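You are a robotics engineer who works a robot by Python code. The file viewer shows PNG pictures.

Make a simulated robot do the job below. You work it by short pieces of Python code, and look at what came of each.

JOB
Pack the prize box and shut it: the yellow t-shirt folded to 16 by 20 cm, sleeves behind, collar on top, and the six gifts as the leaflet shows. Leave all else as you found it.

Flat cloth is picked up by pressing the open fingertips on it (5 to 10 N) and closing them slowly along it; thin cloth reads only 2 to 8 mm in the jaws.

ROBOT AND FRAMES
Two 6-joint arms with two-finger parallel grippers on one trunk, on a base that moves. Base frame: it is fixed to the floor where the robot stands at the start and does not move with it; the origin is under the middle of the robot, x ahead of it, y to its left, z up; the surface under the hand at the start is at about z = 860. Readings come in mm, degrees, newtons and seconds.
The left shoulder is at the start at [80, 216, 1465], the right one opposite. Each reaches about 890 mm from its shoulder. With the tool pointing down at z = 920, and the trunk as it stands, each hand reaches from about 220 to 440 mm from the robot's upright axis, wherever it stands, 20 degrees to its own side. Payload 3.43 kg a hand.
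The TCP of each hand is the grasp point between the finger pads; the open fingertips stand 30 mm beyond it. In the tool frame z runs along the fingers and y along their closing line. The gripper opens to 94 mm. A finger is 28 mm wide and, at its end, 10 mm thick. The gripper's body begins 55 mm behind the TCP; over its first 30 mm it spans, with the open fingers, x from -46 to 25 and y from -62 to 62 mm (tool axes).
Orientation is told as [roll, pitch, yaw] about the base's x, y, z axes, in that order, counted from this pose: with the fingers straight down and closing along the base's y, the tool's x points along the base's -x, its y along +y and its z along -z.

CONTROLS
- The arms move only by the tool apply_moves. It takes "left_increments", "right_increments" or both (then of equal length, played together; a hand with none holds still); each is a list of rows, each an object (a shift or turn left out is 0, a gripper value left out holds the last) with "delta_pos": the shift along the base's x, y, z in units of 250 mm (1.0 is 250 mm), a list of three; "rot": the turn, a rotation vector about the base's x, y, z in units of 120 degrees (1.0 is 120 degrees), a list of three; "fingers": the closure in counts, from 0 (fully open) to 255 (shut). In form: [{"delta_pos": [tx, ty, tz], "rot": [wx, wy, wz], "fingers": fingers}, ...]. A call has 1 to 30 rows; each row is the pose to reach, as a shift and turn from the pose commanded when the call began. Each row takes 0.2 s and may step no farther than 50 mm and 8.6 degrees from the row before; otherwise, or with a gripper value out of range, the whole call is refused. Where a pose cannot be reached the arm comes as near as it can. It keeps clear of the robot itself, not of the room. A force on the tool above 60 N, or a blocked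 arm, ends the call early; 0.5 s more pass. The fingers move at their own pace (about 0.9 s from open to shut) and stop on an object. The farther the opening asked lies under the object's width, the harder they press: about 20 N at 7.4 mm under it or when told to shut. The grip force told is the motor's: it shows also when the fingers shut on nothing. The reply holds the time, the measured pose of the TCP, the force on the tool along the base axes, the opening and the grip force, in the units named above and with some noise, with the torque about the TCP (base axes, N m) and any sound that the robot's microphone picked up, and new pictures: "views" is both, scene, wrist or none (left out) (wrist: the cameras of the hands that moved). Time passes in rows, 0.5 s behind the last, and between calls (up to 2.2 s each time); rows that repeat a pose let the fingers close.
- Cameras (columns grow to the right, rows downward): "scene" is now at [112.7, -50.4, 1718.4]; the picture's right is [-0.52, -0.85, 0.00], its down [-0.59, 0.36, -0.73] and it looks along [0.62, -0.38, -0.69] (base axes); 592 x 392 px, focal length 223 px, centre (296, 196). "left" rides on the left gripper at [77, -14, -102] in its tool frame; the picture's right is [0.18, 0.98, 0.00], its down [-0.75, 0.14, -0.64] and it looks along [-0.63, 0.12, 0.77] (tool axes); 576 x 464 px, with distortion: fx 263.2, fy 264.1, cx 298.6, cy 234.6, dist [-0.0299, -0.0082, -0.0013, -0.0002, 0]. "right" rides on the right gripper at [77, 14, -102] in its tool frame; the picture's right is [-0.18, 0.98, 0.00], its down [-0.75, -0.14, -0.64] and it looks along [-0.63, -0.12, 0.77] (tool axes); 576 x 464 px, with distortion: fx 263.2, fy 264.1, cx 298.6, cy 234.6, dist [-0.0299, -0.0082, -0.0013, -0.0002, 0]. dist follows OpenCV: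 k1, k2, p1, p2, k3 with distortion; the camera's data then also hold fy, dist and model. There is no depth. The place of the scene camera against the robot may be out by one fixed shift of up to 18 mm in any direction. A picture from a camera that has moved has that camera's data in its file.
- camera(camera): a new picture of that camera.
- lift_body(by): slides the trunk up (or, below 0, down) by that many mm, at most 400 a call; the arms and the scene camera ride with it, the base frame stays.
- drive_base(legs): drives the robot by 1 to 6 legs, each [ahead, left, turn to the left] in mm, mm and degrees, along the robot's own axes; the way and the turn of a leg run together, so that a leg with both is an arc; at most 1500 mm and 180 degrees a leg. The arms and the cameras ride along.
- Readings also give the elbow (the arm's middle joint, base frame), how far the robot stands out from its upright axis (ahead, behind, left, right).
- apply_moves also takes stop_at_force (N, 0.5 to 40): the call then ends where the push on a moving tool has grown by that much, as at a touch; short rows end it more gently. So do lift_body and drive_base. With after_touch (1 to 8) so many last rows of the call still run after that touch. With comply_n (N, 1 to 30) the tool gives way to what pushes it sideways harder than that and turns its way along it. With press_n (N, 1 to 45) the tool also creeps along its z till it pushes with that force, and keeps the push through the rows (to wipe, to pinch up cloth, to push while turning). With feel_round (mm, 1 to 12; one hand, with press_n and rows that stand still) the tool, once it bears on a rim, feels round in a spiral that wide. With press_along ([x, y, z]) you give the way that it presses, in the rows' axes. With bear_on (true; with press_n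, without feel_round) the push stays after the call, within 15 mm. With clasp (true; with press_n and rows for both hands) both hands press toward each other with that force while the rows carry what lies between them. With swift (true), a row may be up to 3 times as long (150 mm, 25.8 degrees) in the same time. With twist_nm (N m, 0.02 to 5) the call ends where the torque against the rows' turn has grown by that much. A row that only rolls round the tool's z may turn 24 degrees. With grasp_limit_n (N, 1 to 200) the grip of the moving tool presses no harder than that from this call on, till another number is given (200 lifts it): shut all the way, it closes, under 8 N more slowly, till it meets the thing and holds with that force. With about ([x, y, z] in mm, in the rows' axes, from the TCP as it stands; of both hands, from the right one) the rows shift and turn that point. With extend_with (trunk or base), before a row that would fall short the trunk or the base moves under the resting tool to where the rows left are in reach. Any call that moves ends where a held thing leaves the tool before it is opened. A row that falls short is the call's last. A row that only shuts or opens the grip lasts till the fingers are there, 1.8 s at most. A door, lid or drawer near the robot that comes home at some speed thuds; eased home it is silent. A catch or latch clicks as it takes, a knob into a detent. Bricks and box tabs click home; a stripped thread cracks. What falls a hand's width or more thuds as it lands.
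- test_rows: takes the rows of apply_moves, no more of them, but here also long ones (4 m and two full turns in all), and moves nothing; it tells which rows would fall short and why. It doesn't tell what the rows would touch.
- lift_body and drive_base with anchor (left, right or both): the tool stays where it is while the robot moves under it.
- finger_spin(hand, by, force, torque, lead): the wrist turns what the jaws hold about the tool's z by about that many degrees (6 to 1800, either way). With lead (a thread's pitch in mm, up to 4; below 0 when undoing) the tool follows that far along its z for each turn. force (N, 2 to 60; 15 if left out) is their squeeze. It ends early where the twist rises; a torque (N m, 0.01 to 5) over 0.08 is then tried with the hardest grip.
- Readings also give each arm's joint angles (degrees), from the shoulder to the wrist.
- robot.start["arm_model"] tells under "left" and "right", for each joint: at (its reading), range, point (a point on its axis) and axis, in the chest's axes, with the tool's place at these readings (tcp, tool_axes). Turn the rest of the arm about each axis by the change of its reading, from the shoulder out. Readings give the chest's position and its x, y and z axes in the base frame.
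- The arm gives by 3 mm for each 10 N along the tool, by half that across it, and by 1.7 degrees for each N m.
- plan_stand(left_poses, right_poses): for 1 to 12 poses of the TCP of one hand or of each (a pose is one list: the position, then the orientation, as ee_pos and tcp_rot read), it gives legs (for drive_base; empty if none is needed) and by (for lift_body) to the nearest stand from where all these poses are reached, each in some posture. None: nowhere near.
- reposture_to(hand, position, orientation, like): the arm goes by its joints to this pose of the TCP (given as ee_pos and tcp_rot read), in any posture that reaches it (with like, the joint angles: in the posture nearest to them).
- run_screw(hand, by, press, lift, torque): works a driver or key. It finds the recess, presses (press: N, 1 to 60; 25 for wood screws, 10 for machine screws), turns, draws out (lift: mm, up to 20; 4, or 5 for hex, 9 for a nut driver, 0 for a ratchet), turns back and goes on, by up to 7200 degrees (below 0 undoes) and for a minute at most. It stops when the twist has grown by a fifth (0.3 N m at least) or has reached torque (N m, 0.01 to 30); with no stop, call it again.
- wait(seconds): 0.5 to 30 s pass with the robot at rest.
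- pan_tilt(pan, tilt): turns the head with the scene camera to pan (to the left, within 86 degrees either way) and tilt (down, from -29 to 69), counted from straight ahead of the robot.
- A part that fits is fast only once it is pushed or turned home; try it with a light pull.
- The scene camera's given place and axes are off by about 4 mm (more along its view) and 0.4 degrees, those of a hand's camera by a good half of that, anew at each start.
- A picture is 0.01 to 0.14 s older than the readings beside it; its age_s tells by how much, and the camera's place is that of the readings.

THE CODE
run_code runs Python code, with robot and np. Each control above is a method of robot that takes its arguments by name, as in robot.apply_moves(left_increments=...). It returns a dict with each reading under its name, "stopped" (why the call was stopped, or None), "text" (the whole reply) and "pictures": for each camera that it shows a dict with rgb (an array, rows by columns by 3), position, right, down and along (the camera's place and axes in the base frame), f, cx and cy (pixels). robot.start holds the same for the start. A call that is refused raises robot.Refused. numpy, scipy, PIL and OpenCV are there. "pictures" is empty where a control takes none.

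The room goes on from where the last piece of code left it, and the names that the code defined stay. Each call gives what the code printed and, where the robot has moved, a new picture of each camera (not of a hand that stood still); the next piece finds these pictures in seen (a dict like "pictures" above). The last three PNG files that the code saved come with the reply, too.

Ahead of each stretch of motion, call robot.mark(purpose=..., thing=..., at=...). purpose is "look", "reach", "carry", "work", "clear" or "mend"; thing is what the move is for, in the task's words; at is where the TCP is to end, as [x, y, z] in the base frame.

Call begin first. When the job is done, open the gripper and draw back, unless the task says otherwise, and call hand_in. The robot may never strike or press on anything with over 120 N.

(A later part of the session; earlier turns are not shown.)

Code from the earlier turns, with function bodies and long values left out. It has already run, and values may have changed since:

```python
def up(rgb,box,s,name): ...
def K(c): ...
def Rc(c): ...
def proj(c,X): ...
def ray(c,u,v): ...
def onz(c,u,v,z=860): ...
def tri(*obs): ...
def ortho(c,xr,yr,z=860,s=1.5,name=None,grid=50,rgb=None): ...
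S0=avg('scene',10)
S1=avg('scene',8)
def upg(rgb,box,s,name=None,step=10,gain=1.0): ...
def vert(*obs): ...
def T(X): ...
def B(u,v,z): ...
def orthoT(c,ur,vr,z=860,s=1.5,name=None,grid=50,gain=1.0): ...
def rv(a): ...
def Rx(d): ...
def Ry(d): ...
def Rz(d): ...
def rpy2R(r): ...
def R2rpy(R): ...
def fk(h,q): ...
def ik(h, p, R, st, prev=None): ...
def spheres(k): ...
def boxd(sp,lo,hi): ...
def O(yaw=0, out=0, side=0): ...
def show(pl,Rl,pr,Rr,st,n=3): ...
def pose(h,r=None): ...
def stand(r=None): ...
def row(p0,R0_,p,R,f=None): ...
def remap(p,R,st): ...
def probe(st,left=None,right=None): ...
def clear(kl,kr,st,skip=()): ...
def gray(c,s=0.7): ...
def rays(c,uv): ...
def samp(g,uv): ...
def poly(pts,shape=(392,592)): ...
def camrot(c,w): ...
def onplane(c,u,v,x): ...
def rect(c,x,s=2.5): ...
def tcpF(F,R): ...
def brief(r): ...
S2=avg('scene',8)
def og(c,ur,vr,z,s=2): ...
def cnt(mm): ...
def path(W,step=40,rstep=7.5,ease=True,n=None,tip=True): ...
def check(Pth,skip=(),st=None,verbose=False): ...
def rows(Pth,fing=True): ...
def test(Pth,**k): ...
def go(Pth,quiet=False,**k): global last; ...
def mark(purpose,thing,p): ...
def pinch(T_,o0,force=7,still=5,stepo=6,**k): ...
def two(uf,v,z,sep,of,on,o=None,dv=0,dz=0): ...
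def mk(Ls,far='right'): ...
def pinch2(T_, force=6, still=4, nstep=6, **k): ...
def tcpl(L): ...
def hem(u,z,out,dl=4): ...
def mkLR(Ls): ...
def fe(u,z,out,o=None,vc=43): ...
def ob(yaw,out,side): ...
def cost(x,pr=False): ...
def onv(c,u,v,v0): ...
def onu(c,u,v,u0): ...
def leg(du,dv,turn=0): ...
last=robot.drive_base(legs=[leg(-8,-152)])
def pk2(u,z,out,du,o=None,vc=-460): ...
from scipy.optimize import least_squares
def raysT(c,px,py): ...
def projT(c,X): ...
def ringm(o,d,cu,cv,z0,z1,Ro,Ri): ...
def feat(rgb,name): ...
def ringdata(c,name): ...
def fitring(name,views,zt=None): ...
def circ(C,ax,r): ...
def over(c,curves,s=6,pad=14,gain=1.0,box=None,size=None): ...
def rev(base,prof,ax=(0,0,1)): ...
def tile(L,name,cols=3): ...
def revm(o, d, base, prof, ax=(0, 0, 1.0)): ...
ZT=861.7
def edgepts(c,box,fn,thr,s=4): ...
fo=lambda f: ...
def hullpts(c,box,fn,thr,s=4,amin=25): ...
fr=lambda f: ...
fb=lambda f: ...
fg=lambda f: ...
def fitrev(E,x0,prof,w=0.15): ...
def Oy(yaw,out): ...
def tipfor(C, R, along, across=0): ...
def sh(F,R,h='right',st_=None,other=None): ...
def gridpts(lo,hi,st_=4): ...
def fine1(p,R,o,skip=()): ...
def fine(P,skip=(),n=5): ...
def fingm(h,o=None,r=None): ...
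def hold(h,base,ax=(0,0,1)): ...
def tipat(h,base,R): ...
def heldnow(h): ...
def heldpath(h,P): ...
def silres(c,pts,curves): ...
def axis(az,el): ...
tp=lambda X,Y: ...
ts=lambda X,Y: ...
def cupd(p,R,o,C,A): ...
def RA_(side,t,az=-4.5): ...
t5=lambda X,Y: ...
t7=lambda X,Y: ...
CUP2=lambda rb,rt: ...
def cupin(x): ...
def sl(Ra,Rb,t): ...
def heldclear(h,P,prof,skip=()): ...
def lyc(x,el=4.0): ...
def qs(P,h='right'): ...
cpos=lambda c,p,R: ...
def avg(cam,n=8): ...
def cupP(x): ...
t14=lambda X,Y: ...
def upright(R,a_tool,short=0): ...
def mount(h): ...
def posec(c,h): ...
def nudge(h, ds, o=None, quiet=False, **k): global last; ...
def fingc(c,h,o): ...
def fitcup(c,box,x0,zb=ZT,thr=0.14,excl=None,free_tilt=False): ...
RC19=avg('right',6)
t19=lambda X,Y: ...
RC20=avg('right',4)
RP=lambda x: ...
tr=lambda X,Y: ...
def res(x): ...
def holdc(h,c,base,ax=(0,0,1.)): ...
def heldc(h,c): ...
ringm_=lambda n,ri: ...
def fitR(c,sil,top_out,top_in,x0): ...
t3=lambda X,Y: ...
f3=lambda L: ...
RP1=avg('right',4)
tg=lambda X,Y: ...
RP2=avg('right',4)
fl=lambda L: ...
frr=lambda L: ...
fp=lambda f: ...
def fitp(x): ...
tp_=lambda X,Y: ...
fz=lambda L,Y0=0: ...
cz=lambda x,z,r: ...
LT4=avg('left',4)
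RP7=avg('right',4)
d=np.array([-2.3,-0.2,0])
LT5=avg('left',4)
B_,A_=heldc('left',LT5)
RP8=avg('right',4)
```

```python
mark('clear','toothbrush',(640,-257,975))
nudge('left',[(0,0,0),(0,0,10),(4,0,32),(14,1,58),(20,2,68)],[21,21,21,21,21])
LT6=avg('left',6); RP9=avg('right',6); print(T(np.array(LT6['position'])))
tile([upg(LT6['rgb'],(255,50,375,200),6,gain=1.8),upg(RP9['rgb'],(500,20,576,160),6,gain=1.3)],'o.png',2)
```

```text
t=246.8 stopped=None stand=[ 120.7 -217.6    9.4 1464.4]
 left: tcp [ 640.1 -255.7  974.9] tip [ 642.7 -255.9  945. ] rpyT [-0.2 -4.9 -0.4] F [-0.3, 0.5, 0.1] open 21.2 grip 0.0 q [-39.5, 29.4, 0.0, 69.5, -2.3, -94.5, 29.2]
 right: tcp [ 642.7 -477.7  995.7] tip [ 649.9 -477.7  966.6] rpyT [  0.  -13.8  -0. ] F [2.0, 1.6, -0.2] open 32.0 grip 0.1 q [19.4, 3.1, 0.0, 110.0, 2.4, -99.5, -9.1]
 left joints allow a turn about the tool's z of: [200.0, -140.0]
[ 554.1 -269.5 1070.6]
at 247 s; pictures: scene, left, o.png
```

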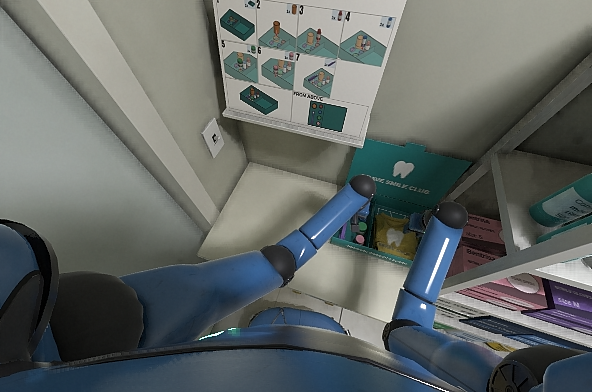

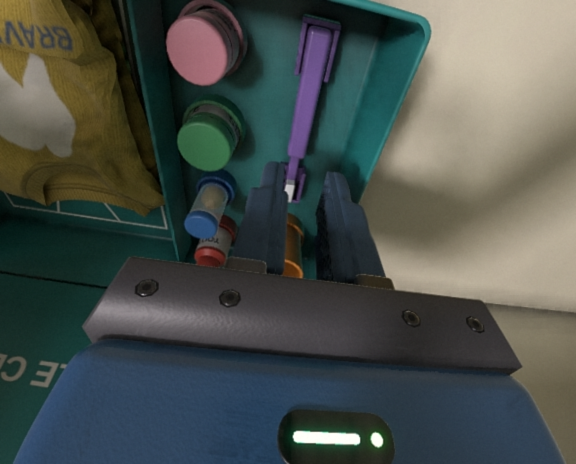

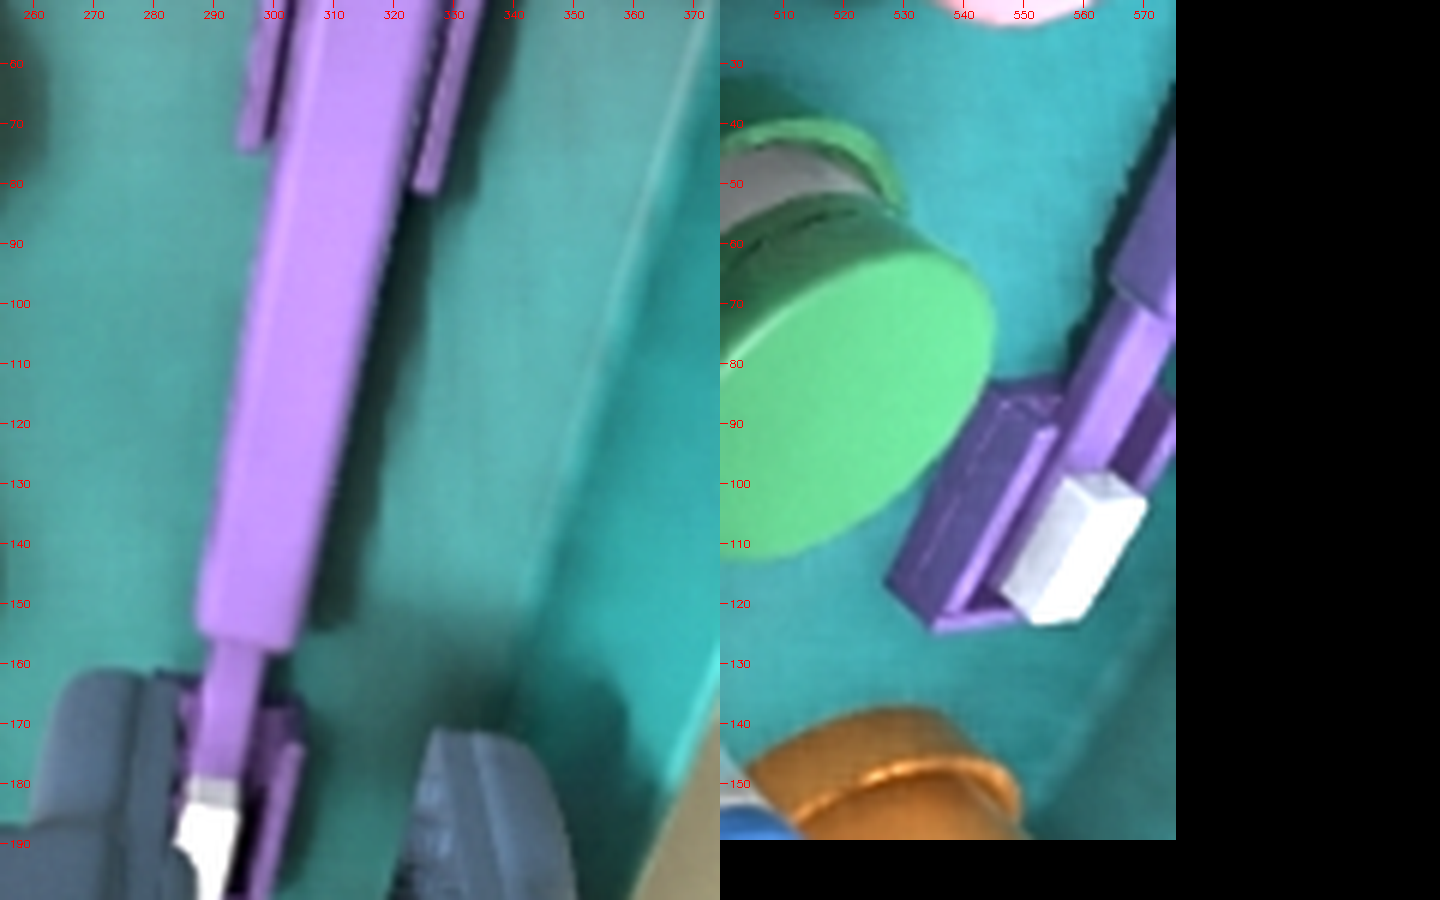

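```python
S25=avg('scene',12)
tile([upg(LT6['rgb'],(285,5,355,95),8,gain=1.8),upg(S25['rgb'],(345,130,480,210),8,gain=1.4)],'o.png',2)
for k in ('S0','S1','S2','S9','S10'):
    c_=globals()[k]; print(k,projT(c_,[819,-392,1195]).round())
tl=[]
for c_ in (S0,S1,S2):
    q=projT(c_,[819,-392,1195]).astype(int); tl.append(upg(c_['rgb'],(q[0]-35,q[1]-25,q[0]+35,q[1]+35),8,gain=1.4))
tile(tl,'o2.png',3)
```

```text
S0 [313. 158.]
S1 [486. 132.]
S2 [468. 156.]
S9 [468. 156.]
S10 [417. 144.]
at 247 s; pictures: o2.png
```

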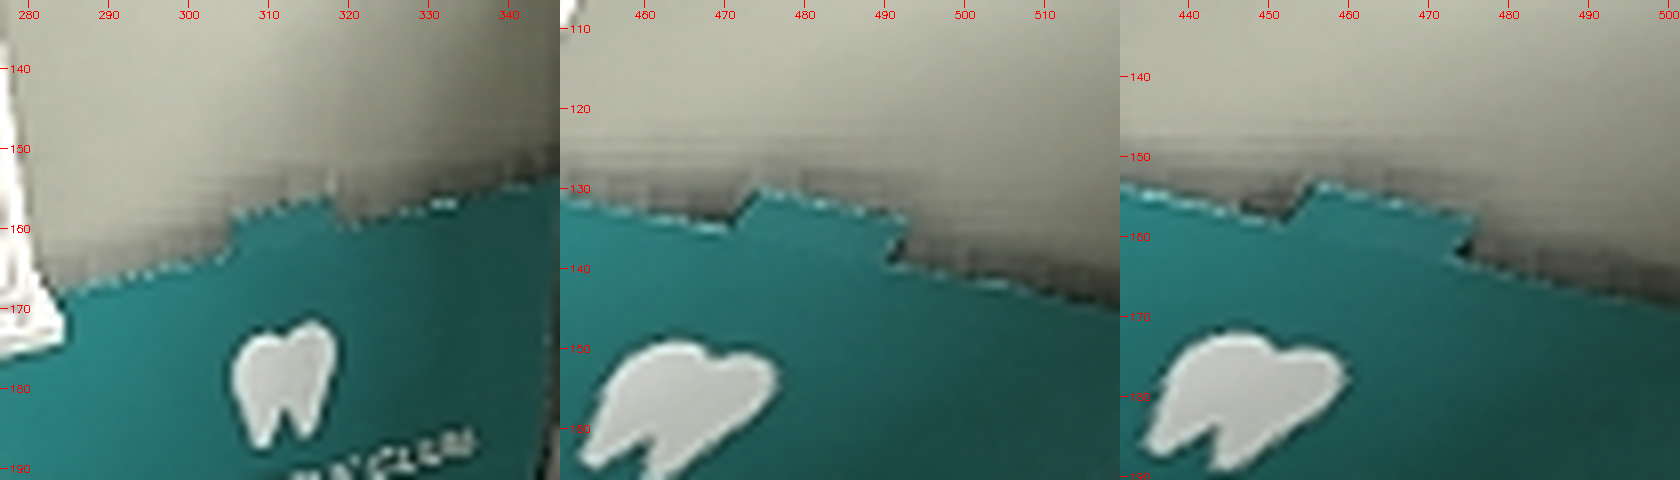

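```python
tile([upg(LT6['rgb'],(285,5,355,95),8,gain=1.8),upg(S25['rgb'],(345,130,480,210),8,gain=1.4)],'q1.png',2)
```

```text
at 247 s; pictures: none, as the robot has not moved
```

```python
upg(LT6['rgb'],(285,5,355,95),8,name='q1.png',gain=1.8); upg(S25['rgb'],(345,130,480,210),9,name='q2.png',gain=1.4)
```

```text
at 247 s; pictures: q1.png, q2.png
```

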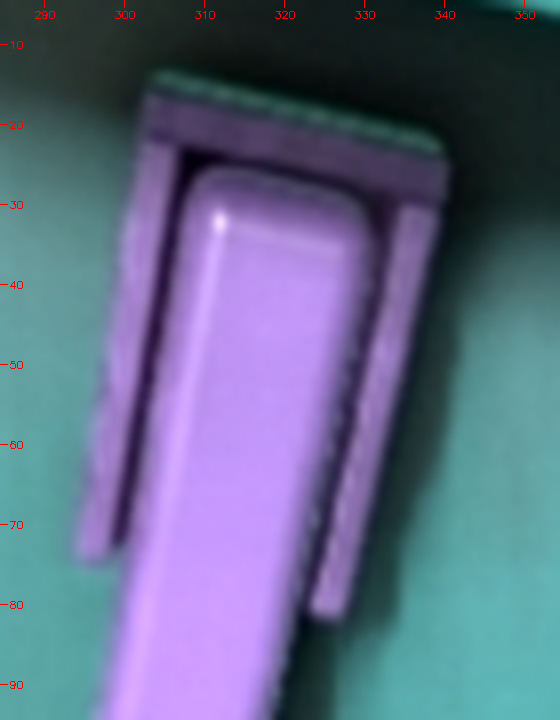

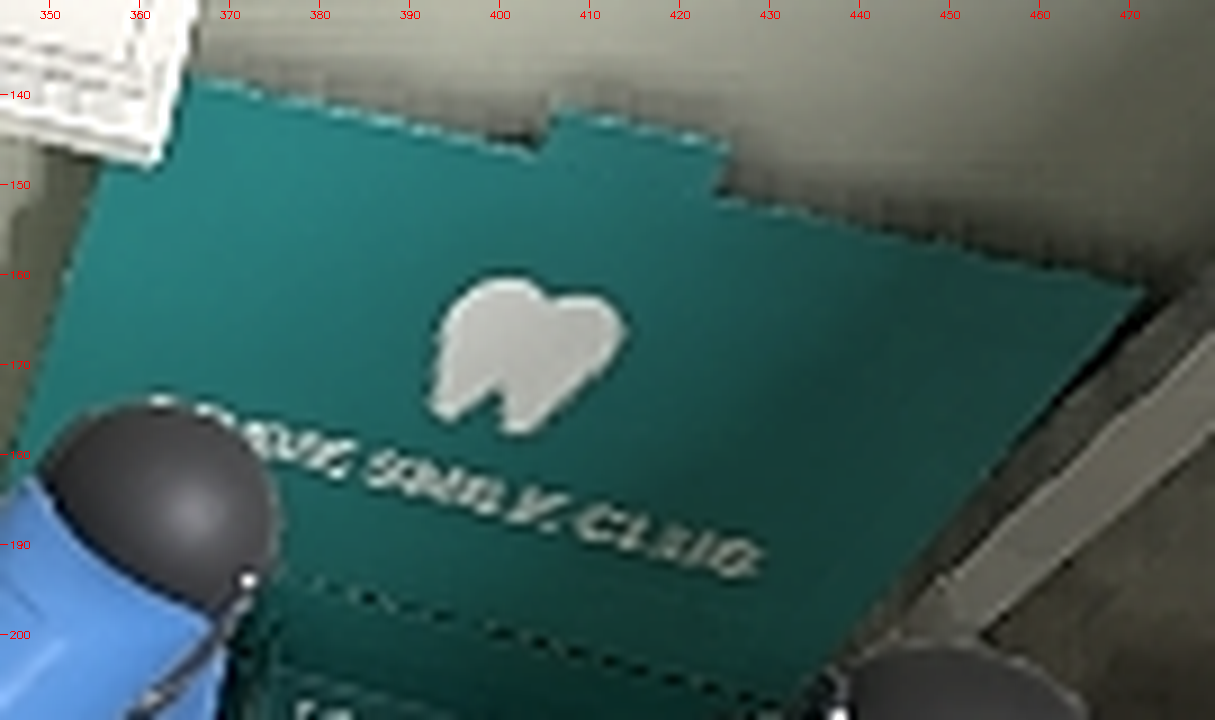

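```python
for n,q in (('TL',[(305.5,158.2),(474,130),(456,153.2),(406.3,141)]),('TR',[(318,155.7),(493,133.7),(476,157.5),(425.6,145.6)]),('BL',[(305,163.5),(471,135.3),(452.5,158.5),(404.2,147)]),('BR',[(318.5,160),(490.5,139.3),(473,163),(423.3,151.2)])):
    X,e=tri(*[(c_,*p_) for c_,p_ in zip((S0,S1,S2,S25),q)]); print(n,T(X),e)
print('corner',onv(S25,472,161.8,-568))
def lidm(th,Lm=240,Lt=262,H=(797,936)):
    d=np.array([-np.cos(np.radians(th)),0,np.sin(np.radians(th))]); P_=lambda s,v:np.array([H[0],v,H[1]])+s*d
    pts=[(0,-217),(Lm,-217),(Lm,-362),(Lt,-362),(Lt,-422),(Lm,-422),(Lm,-567),(0,-567),(0,-217)]
    return [np.linspace(P_(*a_),P_(*b_),max(4,int(np.hypot(a_[0]-b_[0],a_[1]-b_[1])/6))) for a_,b_ in zip(pts[:-1],pts[1:])]
tile([over(S25,lidm(97),7,box=(335,125,485,215),gain=1.4)],'q3.png')
tile([over(c_,lidm(97,H=(793,935))+lidm(97,H=(797,935))[-1:],2,box=(0,0,576,464),gain=1.5) for c_ in (RC19,)],'q4.png')
for c_,q in ((RC19,(100,22)),(RC19,(200,228)),(RC20,(100,70)),(RC20,(180,225))): print(T(onz(c_,*q,935)))
```

```text
TL [ 827.1 -361.7 1191.6] [array([-0.2,  0.7]), array([ 0.6, -0.6]), array([ 0.2, -0.3]), array([0.1, 0.1])]
TR [ 832.  -422.2 1186.5] [array([-0.3,  0.6]), array([ 0.4, -0.3]), array([ 0.3, -0.1]), array([ 0.1, -0.1])]
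BL [ 825.7 -363.4 1168.7] [array([0.6, 0. ]), array([-0.4, -0.2]), array([-0.2, -0. ]), array([-0.2, -0.2])]
BR [ 821.8 -422.  1171.8] [array([0. , 0.4]), array([-0. , -0.4]), array([0.3, 0. ]), array([ 0.1, -0.2])]
corner [ 825.6 -568.  1167.5]
[ 795.3 -349.9  935. ]
[ 798.6 -245.3  935. ]
[ 793.8 -334.1  935. ]
[ 797.7 -261.5  935. ]
at 247 s; pictures: q3.png, q4.png
```

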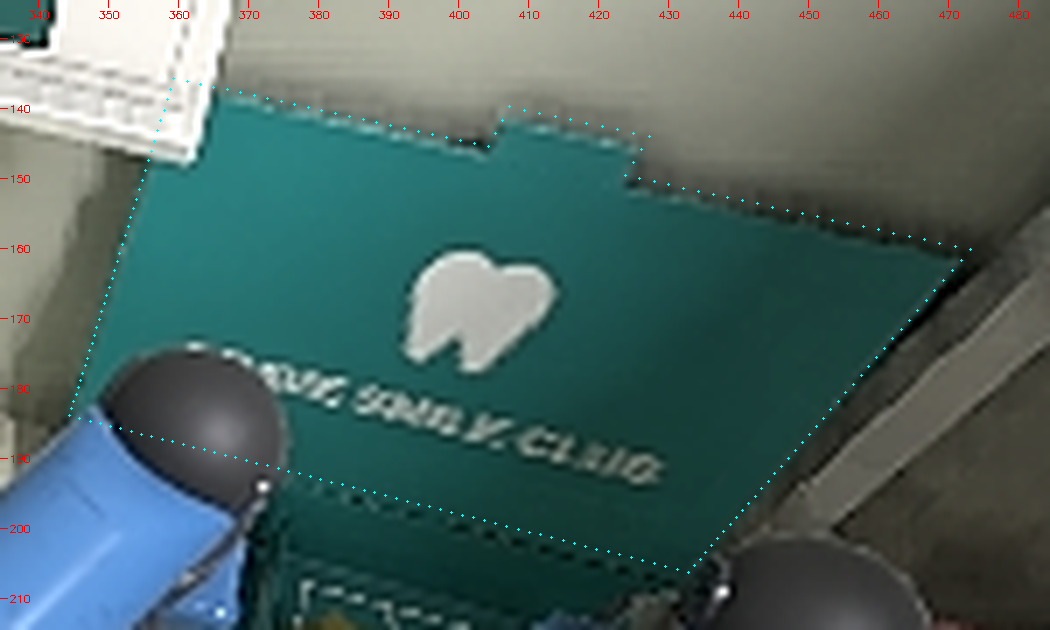

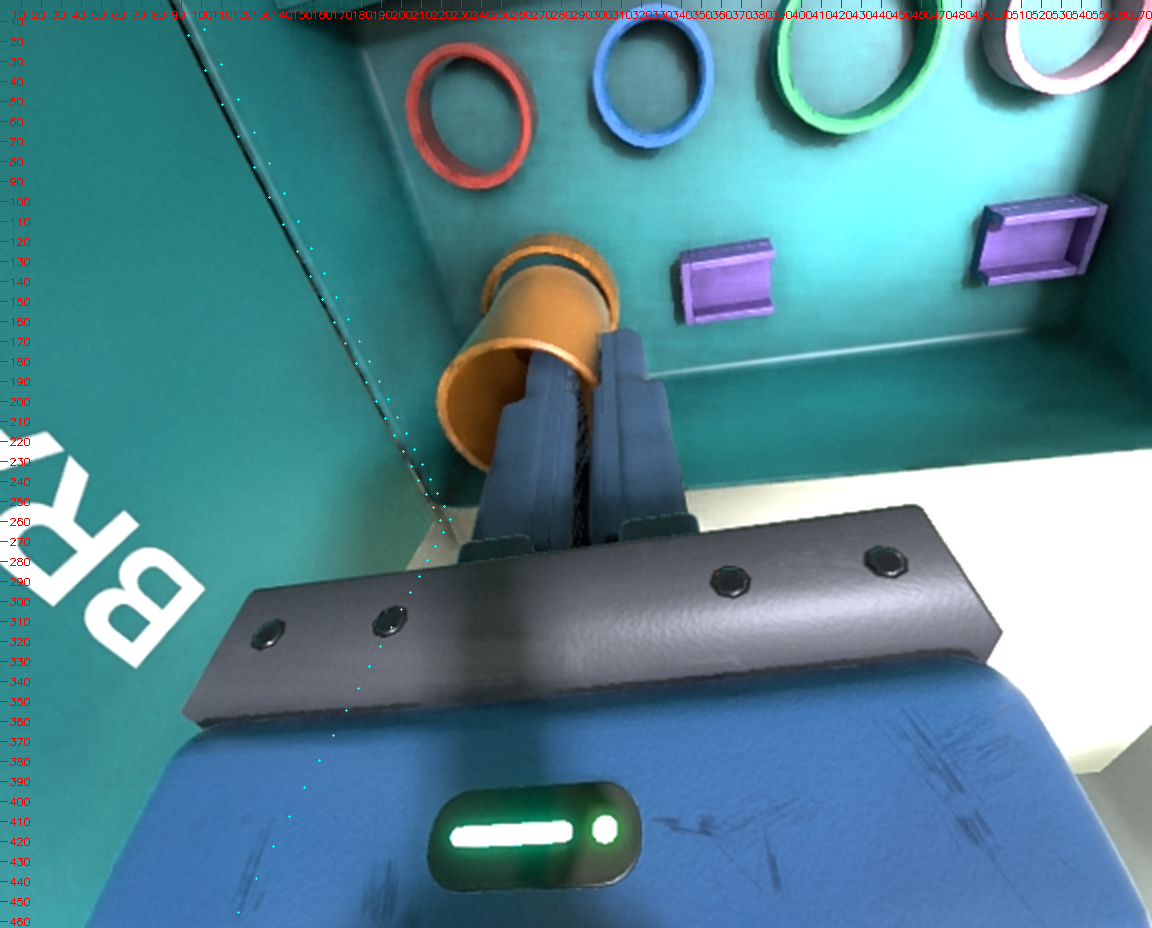

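```python
HG=np.array([796.5,937.]); LT_=258
def cage(th,b,out=50,H=None,Lt=None,vv=-392,dy=0):
    H=HG if H is None else H; Lt=Lt or LT_
    d=np.array([-np.cos(np.radians(th)),0,np.sin(np.radians(th))]); Q=np.array([H[0],vv,H[1]])+Lt*d
    R=O(90,out,0); z=R[:,2]; n=np.array([-z[2],0,z[0]])   # n: toward the upper finger
    ta=(-d@n)/(-d@z)                                        # lid's slope in the jaws
    return Q+b*z+(b*ta/2+dy)*n,R
left_park=(np.array([590,-40,985.]),O(0,12,0)); lp=(left_park[0]-30*left_park[1][:,2],left_park[1])
for th,b in ((96.5,5),(80,12),(60,14),(45,14),(30,14),(15,14),(0,14)):
    F_,R_=cage(th,b); print(th,end=' '); sh(F_,R_,'right',None,lp)
Rl0=O(90,50,0); Fpre=cage(96.5,5)[0]-34*Rl0[:,2]+[4,0,5]; print(Fpre)
p,R=pose('right'); pl,Rl=pose('left')
P=path({'right':[((662,-452,1010),sl(R,Rl0,0.15),30),((700,-408,1110),sl(R,Rl0,0.6),28),((755,-392,1190),sl(R,Rl0,0.95),26),(Fpre,Rl0,26)],
        'left':[((638,-235,972),sl(Rl,left_park[1],0.2),28),((615,-140,985),sl(Rl,left_park[1],0.6),45),((595,-60,985),left_park[1],58),(left_park[0],left_park[1],60)]},step=38,rstep=7.5)
qs(P); test(P); fine(P)
```

```text
96.5 [ 827. -392. 1187.] l [ -17.    7.  109.   -2. -104.    7.] mg 11 D 455| r [  6.  21. 114.  -3. -85. -88.] mg 30 D 432| [('r-lid3', -11), ('r-back', 18), ('r-board', 74)]
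80 [ 758. -392. 1180.] l [ -17.    7.  109.   -2. -104.    7.] mg 11 D 455| r [  5.  11. 128.  -3. -89. -87.] mg 19 D 369| [('r-lid3', 50), ('r-board', 74), ('l-chest', 79)]
60 [ 677. -392. 1149.] l [ -17.    7.  109.   -2. -104.    7.] mg 11 D 455| r [  4.  -4. 139.  -4. -86. -86.] mg 8 D 310| [('r-board', 74), ('l-chest', 79), ('r-post', 84)]
45 [ 624. -392. 1110.] l [ -17.    7.  109.   -2. -104.    7.] mg 11 D 455| r [  3. -17. 142.  -5. -76. -84.] mg 5 D 293| [('r-post', 76), ('r-board', 77), ('l-chest', 79)]
30 [ 585. -392. 1058.] l [ -17.    7.  109.   -2. -104.    7.] mg 11 D 455| r [  1. -28. 139.  -7. -62. -81.] mg 8 D 308| [('r-post', 77), ('l-chest', 79), ('r-chest', 87)]
15 [ 560. -392.  997.] l [ -17.    7.  109.   -2. -104.    7.] mg 11 D 455| r [ -0. -34. 132. -10. -48. -77.] mg 15 D 349| [('l-chest', 79), ('r-post', 83), ('r-chest', 90)]
0 [ 553. -392.  933.] l [ -17.    7.  109.   -2. -104.    7.] mg 11 D 455| r [ -1. -34. 120. -13. -37. -73.] mg 27 D 406| [('l-chest', 79), ('r-table', 80), ('r-post', 86)]
[ 805.06327494 -392.         1214.08896218]
1 [ 654. -469.  981.] [  17.    3.    0.  112.    1. -100.  -11.] W [ 592. -464. 1208.] E [ 292. -425. 1105.]
2 [ 660. -456. 1003.] [  13.    4.    0.  115.   -2. -101.  -15.] W [ 589. -443. 1227.] E [ 294. -422. 1105.]
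3 [ 666. -445. 1023.] [  11.    4.    0.  118.   -4. -102.  -20.] W [ 585. -426. 1243.] E [ 296. -419. 1105.]
4 [ 672. -436. 1041.] [   8.    4.    0.  120.   -7. -101.  -25.] W [ 580. -412. 1256.] E [ 298. -416. 1106.]
5 [ 678. -428. 1058.] [   6.    4.    0.  123.   -8. -101.  -31.] W [ 575. -400. 1267.] E [ 299. -414. 1106.]
6 [ 684. -420. 1074.] [   5.    5.    0.  124.  -10. -100.  -37.] W [ 570. -390. 1278.] E [ 301. -412. 1106.]
7 [ 691. -414. 1091.] [  4.   5.   0. 126. -11. -99. -43.] W [ 566. -383. 1288.] E [ 304. -410. 1107.]
8 [ 699. -409. 1108.] [  3.   6.   0. 127. -11. -98. -49.] W [ 563. -379. 1298.] E [ 308. -409. 1108.]
9 [ 707. -404. 1125.] [  2.   7.   0. 128. -11. -97. -56.] W [ 562. -377. 1307.] E [ 313. -408. 1109.]
10 [ 716. -400. 1140.] [  2.   7.   0. 129. -10. -96. -63.] W [ 560. -377. 1315.] E [ 317. -407. 1110.]
11 [ 726. -396. 1157.] [  3.   9.   0. 130.  -9. -94. -70.] W [ 562. -378. 1324.] E [ 325. -407. 1112.]
12 [ 740. -393. 1175.] [  3.  11.   0. 129.  -7. -93. -78.] W [ 568. -382. 1335.] E [ 337. -407. 1115.]
13 [ 767. -392. 1198.] [  5.  15.   0. 127.  -4. -93. -84.] W [ 589. -388. 1351.] E [ 365. -407. 1124.]
14 [ 793. -392. 1209.] [  5.  19.   0. 123.  -3. -92. -87.] W [ 613. -391. 1361.] E [ 388. -407. 1134.]
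15 [ 805. -392. 1214.] [  6.  21.   0. 120.  -3. -92. -88.] W [ 625. -392. 1365.] E [ 399. -407. 1140.]
rows 15 margins {'right': (np.float64(13.4), 2, [11.0, 4.0, 0.0, 118.0, -4.0, -102.0, -20.0]), 'left': (np.float64(10.4), 8, [-28.0, 14.0, 0.0, 100.0, -3.0, -105.0, 17.0])} jump 7 [('r-lid3', (21, 14)), ('r-back', (40, 14)), ('l-ledge', (53, 1)), ('r-board', (69, 0))]
every row is in reach
 fine right [('rwall', (20.2, 14)), ('lid', (36.6, 13)), ('right', (80.2, 0)), ('front', (87.3, 0)), ('floor', (114.1, 0))]
 fine left [('left', (20.6, 0)), ('green', (60.2, 0)), ('pink', (64.2, 0)), ('front', (67.8, 5)), ('blue', (69.4, 0))]
at 247 s; pictures: scene
```

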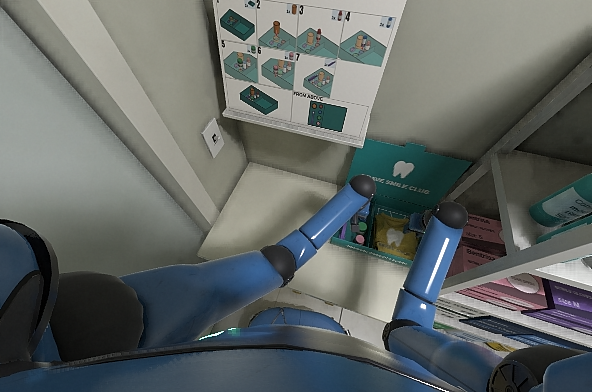

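```python
mark('reach','lid of the prize box',cage(96.5,5)[0]-30*Rl0[:,2])
go(P)
RL1=avg('right',6); S26=avg('scene',10); print(T(np.array(RL1['position'])))
orthoT(RP9,(550,800),(-590,-340),z=882,s=3.5,name='q5.png',gain=1.3,grid=20)
tile([over(RL1,lidm(96.5,236,258,(796.5,937))+fingc(RL1,'right',last['right_opening']),3,box=(130,40,470,330),gain=1.5)],'q6.png')
```

```text
t=250.2 stopped=None stand=[ 120.3 -217.6    9.4 1464.4]
 left: tcp [ 583.6  -40.6 1014.5] tip [589.9 -40.5 985.2] rpyT [  0.2 -12.2   0.3] F [1.7, -1.2, 0.1] open 59.2 grip 0.1 q [-17.2, 6.7, 0.0, 109.3, -1.9, -103.9, 7.2]
 right: tcp [ 781.7 -391.8 1233.5] tip [ 804.6 -391.8 1214.2] rpyT [-49.9   0.2  90. ] F [2.6, 1.2, -1.2] open 26.0 grip 0.0 q [6.0, 21.0, 0.0, 120.7, -3.0, -91.8, -87.8]
 left joints allow a turn about the tool's z of: [180.0, -160.0]
 right joints allow a turn about the tool's z of: [260.0, -80.0]
[ 695.  -467.2 1288.2]
at 250 s; pictures: scene, right, left, q5.png, q6.png
```

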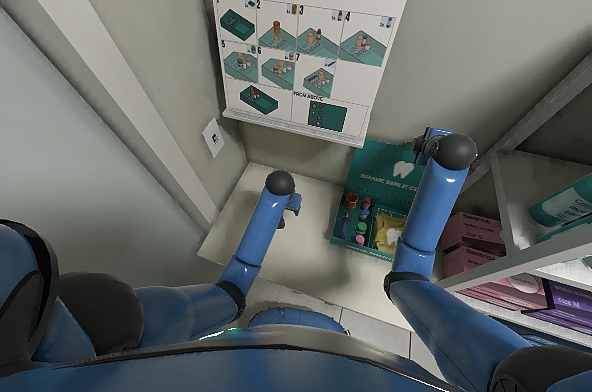

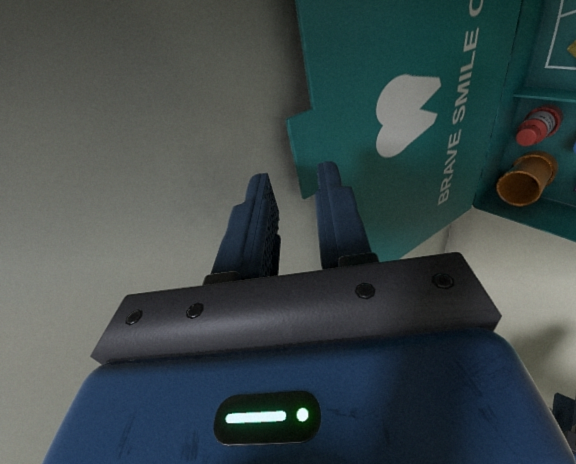

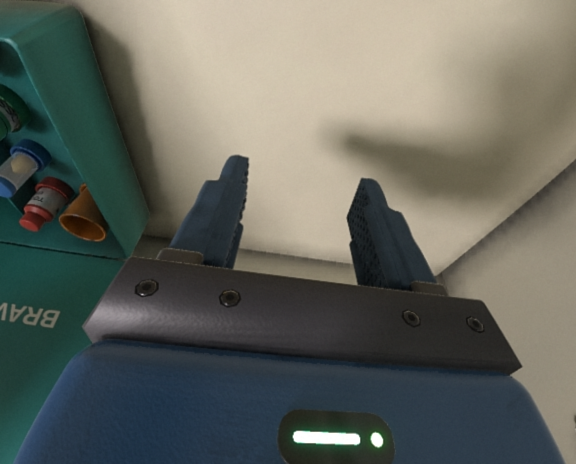

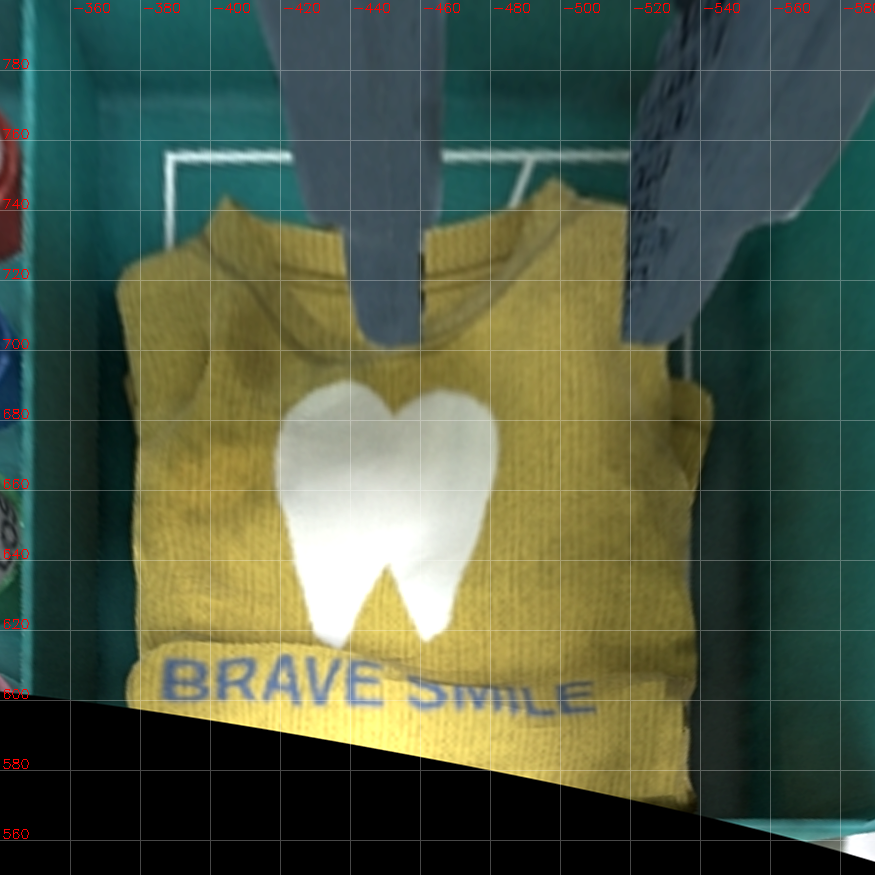

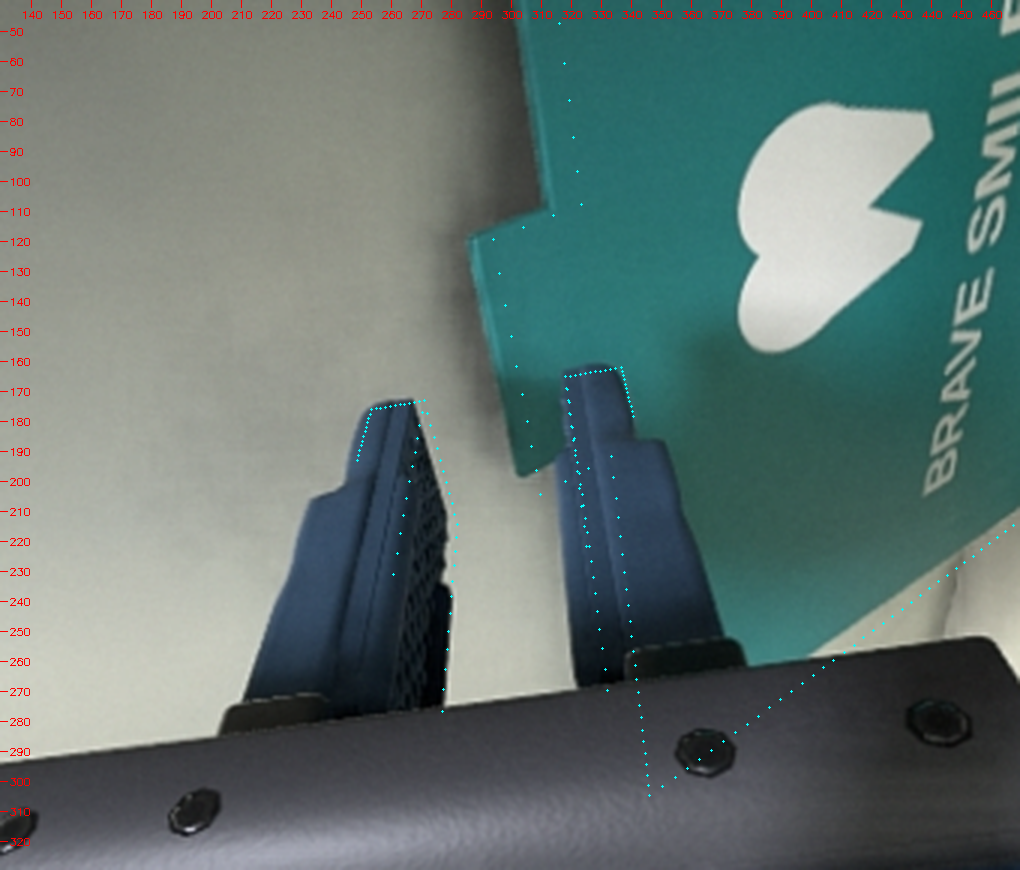

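```python
def lp_(x,s,v,back=0):
    th=np.radians(x[0]); d=np.array([-np.cos(th),0,np.sin(th)]); nb=np.array([np.sin(th),0,np.cos(th)])
    return np.array([x[5],v,x[6]])+s*d+back*nb
def lineres(c,A,Bq,q):
    Q=projT(c,np.linspace(A,Bq,200)); i=np.argmin(np.linalg.norm(Q-q,axis=1)); i=min(i,198); t=Q[i+1]-Q[i]; t/=np.linalg.norm(t); return t[0]*(q[1]-Q[i][1])-t[1]*(q[0]-Q[i][0])
def res(x):
    Lm,Lt,vc,w=x[1],x[2],x[3],x[4]; r=[]
    r+=list(projT(RL1,lp_(x,Lt,vc-w/2))-[288,119]); r+=list(projT(RL1,lp_(x,Lt,vc+w/2))-[304,198]); r+=list(projT(RL1,lp_(x,Lm,vc-w/2))-[313,109.5])
    r.append(lineres(RL1,lp_(x,Lm,-560),lp_(x,Lm,-420),np.array([304,40.])))
    for q in ((398,257),(468,209)): r.append(lineres(RL1,lp_(x,0,x[7]),lp_(x,Lm,x[7]),np.array(q,float)))
    r+=list(0.5*(projT(RL1,lp_(x,0,x[7]))-[473,206]))
    for c_,(tl_,tr_) in ((S25,((406.3,141),(425.6,145.6))),(S2,((456,153.2),(476,157.5))),(S0,((305.5,158.2),(318,155.7)))):
        r+=list(0.5*(projT(c_,lp_(x,Lt,vc+w/2,2))-tl_)); r+=list(0.5*(projT(c_,lp_(x,Lt,vc-w/2,2))-tr_))
    r+=[(x[5]-796.5)/1.5,(x[6]-936)/1.5,(x[7]+217.5)/1.5,(vc+392.5)/1.5,(Lm-239.5)/3]
    return r
s=least_squares(res,[96.5,238,260,-392,60,796.5,936,-217.5],diff_step=1e-5); xl=s.x; print(xl.round(1),np.round(s.fun,1)); print('tab front top edge',lp_(xl,xl[2],-392))
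print('back edge ray at v',onv(RL1,285.5,118.5,xl[3]-xl[4]/2),onv(RL1,288,119,xl[3]-xl[4]/2))
print('table back edge / wall',T(onz(RL1,452,222,ZT)),T(onz(RL1,446,250,ZT)))
upg(RL1['rgb'],(380,170,500,270),8,name='q7.png',gain=1.4)
```

```text
[  98.2  239.   258.  -391.4   57.8  798.6  935.1 -220.3] [ 0.3 -0.2  0.  -0.3  0.4 -0.1 -0.5  1.3  1.1 -0.5  0.8  0.2 -0.8  0.
 -1.1 -0.  -1.1  0.1 -1.2 -0.5 -0.2 -0.6 -0.4  1.4 -0.6 -1.9  0.8 -0.2]
tab front top edge [ 835.2200533  -392.         1190.47909377]
back edge ray at v [ 837.8 -420.2 1190.7] [ 835.1 -420.2 1190.8]
table back edge / wall [ 846.4 -125.4  861.7] [845.2 -53.3 861.7]
at 250 s; pictures: q7.png
```

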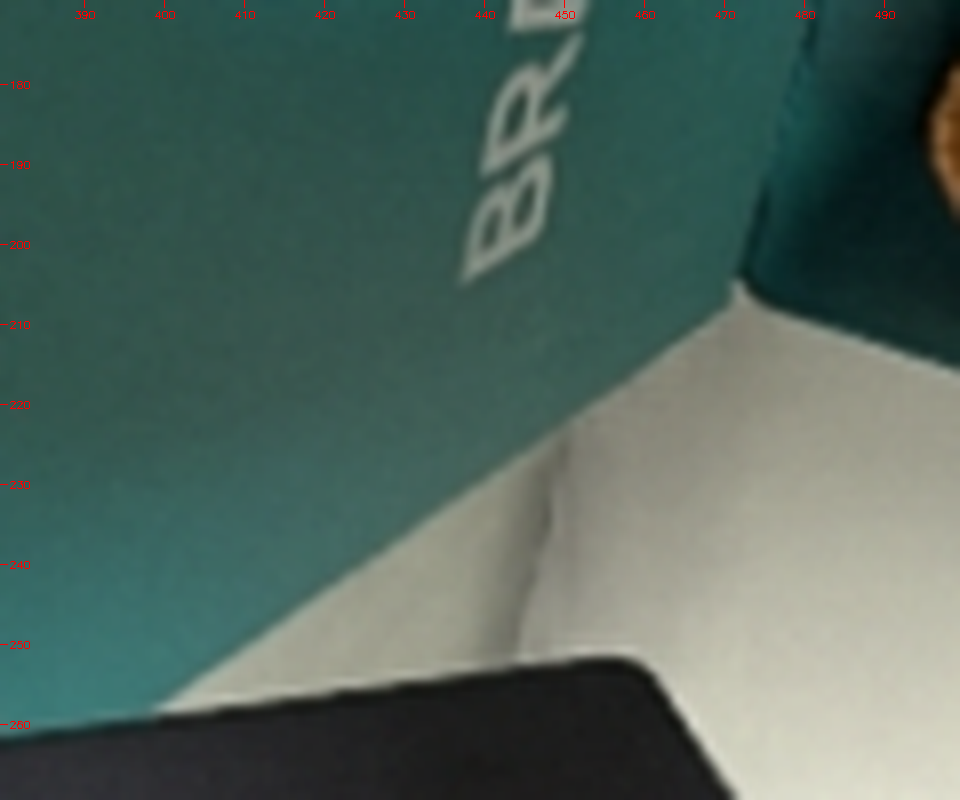

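```python
zt=Rl0[:,2]; nt=np.array([-zt[2],0,zt[0]]); OP=23
Etop=lp_(xl,xl[2],-392,3)-1.1*nt; print(Etop)
def byU(Uu,o=OP): return Uu-o/2*nt
F1=byU(Etop+3*zt+2.5*nt); print(F1,'outer corner u',(Etop+3*zt+12.5*nt)[0]-1.6)
P=path({'right':[(F1-14*zt+0.5*nt,Rl0,OP),(F1,Rl0,OP)]},step=11); check(P,skip=('lid1','lid2','lid3'))
go(P,stop_at_force=5)
RL2=avg('right',6)
def lidx(x,back=0):
    pts=[(x[1],-500),(x[1],x[3]-x[4]/2),(x[2],x[3]-x[4]/2),(x[2],x[3]+x[4]/2),(x[1],x[3]+x[4]/2)]
    return [np.linspace(lp_(x,*a_,back),lp_(x,*b_,back),12) for a_,b_ in zip(pts[:-1],pts[1:])]
tile([over(RL2,lidx(xl)+fingc(RL2,'right',last['right_opening']),6,box=(215,105,365,255),gain=1.7)],'q8.png')
```

```text
[ 837.48257408 -392.         1189.21035556]
[ 833.99561893 -392.         1180.38759275] outer corner u 846.2155525338189
rows 6 margins {'right': (np.float64(24.4), 0, [6.0, 21.0, 0.0, 120.0, -3.0, -91.0, -88.0])} jump 2 [('r-back', (11, 5)), ('r-board', (74, 0)), ('l-chest', (79, 5)), ('r-post2', (103, 5))]
t=253.0 stopped=stopped in row 6 (right hand): the force on the tool changed by as much as was asked; the commanded pose now lies on the row's line, as far along as the tool got stand=[ 119.5 -217.3    9.4 1464.4]
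 left: tcp [ 583.2  -40.8 1014.8] tip [589.6 -40.6 985.5] rpyT [  0.2 -12.3   0.3] F [2.4, -1.0, -0.4] open 59.2 grip 0.0 q [-17.3, 6.7, 0.0, 109.3, -2.0, -104.0, 7.3]
 right: tcp [ 809.7 -392.2 1200.6] tip [ 832.7 -392.1 1181.3] rpyT [-50.   -0.3  90. ] F [-0.7, 3.3, 1.1] open 22.8 grip 0.0 q [6.4, 20.9, 0.0, 112.9, -2.4, -83.9, -87.4]
 right joints allow a turn about the tool's z of: [260.0, -80.0]
 stopped in row 6 (right hand): the force on the tool changed by as much as was asked; the commanded pose now lies on the row's line, as far along as the tool got
at 253 s; pictures: scene, right, q8.png
```

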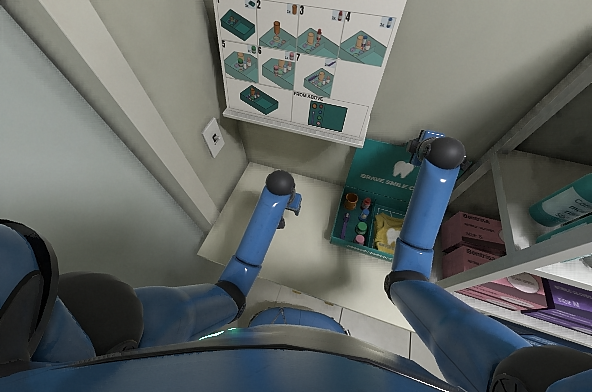

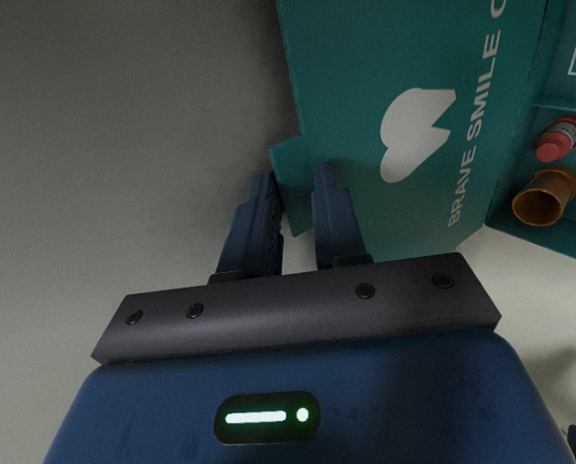

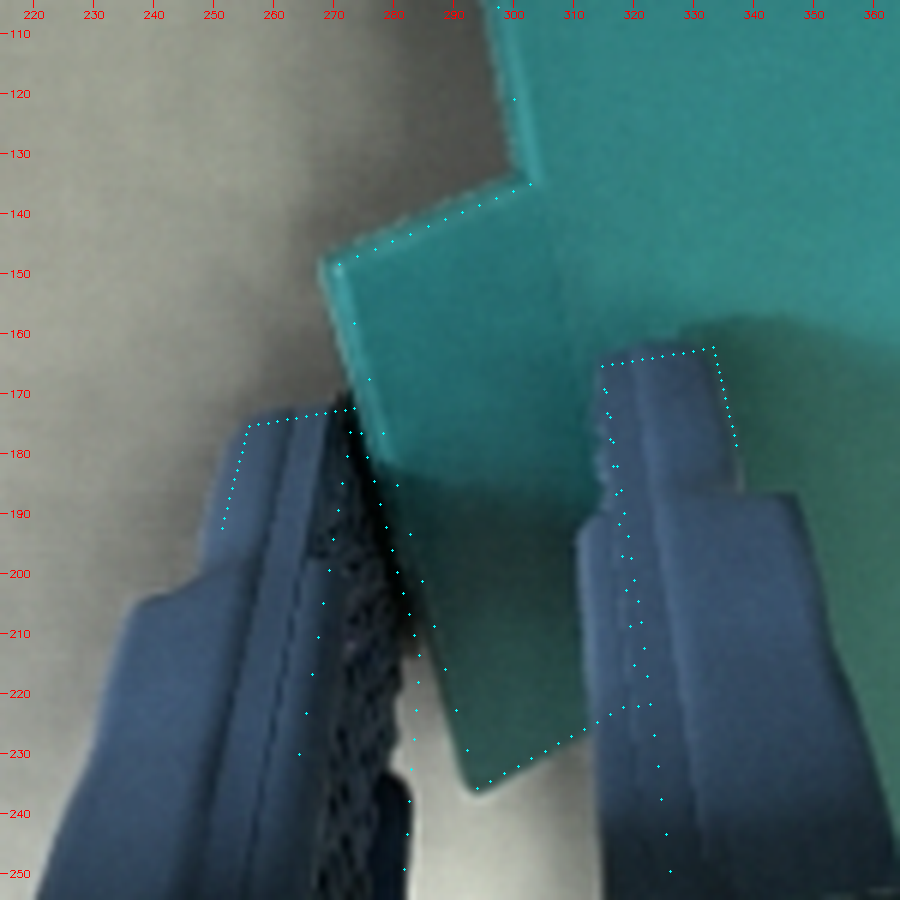

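```python
Hh=np.array([xl[5],-392,xl[6]])-1.1*nt
def Eb(th,back=3):
    t=np.radians(th); return Hh+258*np.array([-np.cos(t),0,np.sin(t)])+back*np.array([np.sin(t),0,np.cos(t)])
mark('work','lid of the prize box',cage(0,14.5,H=Hh[[0,2]]+[0,1.5])[0]-30*zt)
L=[(byU(Eb(th)+b*zt+g*nt),Rl0,OP) for th,b,g in ((98.2,2.6,0.6),(97.6,3.4,-0.5),(96.2,3.8,-0.6),(94,4,-0.6),(91.3,4.2,-0.6),(89,4.5,-0.6),(87.5,5,-0.6))]
print([l[0].round(1).tolist() for l in L])
go({'right':tcpl(L)})
RL3=avg('right',6); xx=xl.copy(); xx[0]=87.5
tile([over(RL3,lidx(xx)+fingc(RL3,'right',last['right_opening']),6,box=(215,105,365,255),gain=1.7)],'q9.png')
```

```text
[[832.6, -392.0, 1179.1], [829.9, -392.0, 1178.2], [823.8, -392.0, 1178.7], [814.1, -392.0, 1179.5], [802.2, -392.0, 1180.1], [792.0, -392.0, 1180.1], [785.7, -392.0, 1179.6]]
t=254.8 stopped=None stand=[ 120.3 -217.5    9.4 1464.4]
 left: tcp [ 583.7  -41.  1014.6] tip [590.  -40.9 985.3] rpyT [  0.2 -12.2   0.3] F [1.8, -0.8, -0.2] open 59.2 grip 0.1 q [-17.3, 6.7, 0.0, 109.3, -1.9, -104.0, 7.3]
 right: tcp [ 763.6 -392.2 1198.4] tip [ 786.7 -392.2 1179.2] rpyT [-50.2   0.2  90. ] F [4.0, 1.5, -0.5] open 23.2 grip 0.3 q [5.8, 14.7, 0.0, 122.2, -3.1, -86.8, -87.5]
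 right joints allow a turn about the tool's z of: [260.0, -80.0]
at 255 s; pictures: scene, right, q9.png
```

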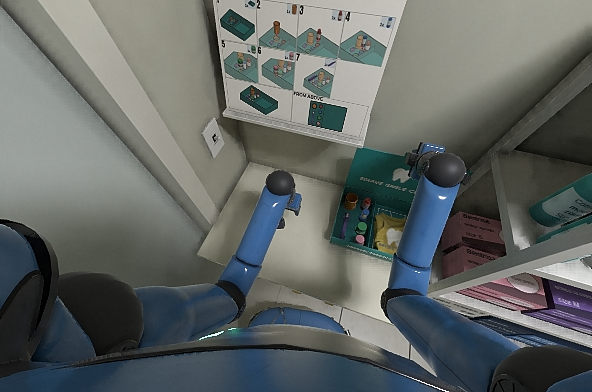

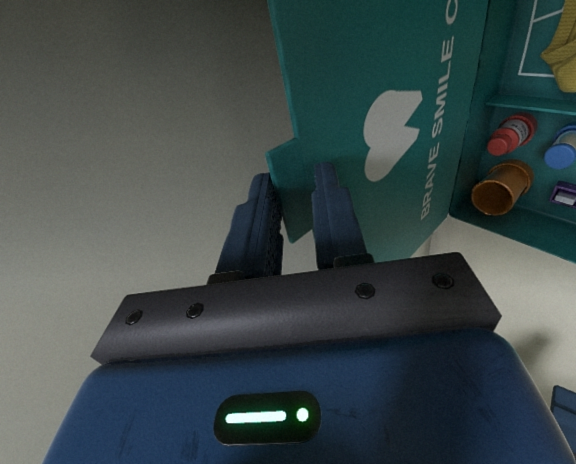

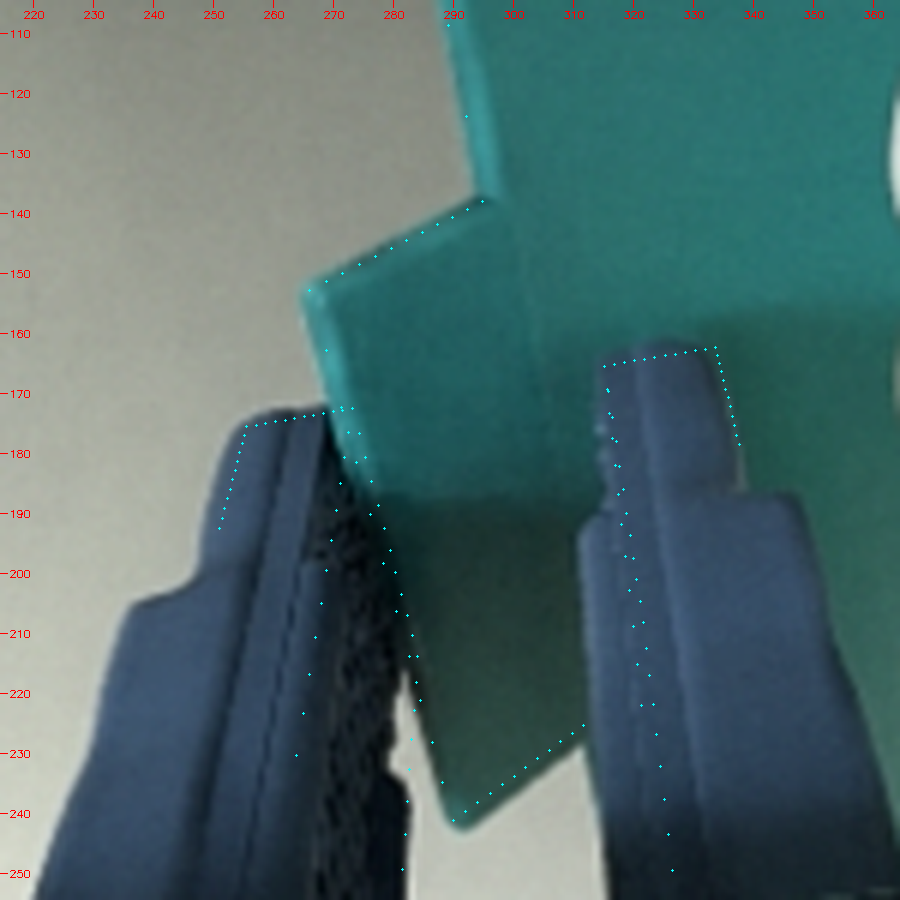

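```python
print(zt,nt,Hh,OP,xl)
print(pose('right'))
```

```text
[ 0.76604444  0.         -0.64278761] [0.64278761 0.         0.76604444] [ 797.86321951 -392.          934.20953166] 23 [  98.16531747  238.98247652  258.04285196 -391.36538581   57.76815781
  798.57028588  935.05218055 -220.29916224]
(array([ 763.62137356, -392.15589736, 1198.4       ]), array([[-1.00664620e-16, -6.40109699e-01,  7.68283524e-01],
       [-9.99993908e-01, -2.68180997e-03, -2.23439983e-03],
       [ 3.49065142e-03, -7.68278843e-01, -6.40105800e-01]]))
at 255 s; pictures: none, as the robot has not moved
```

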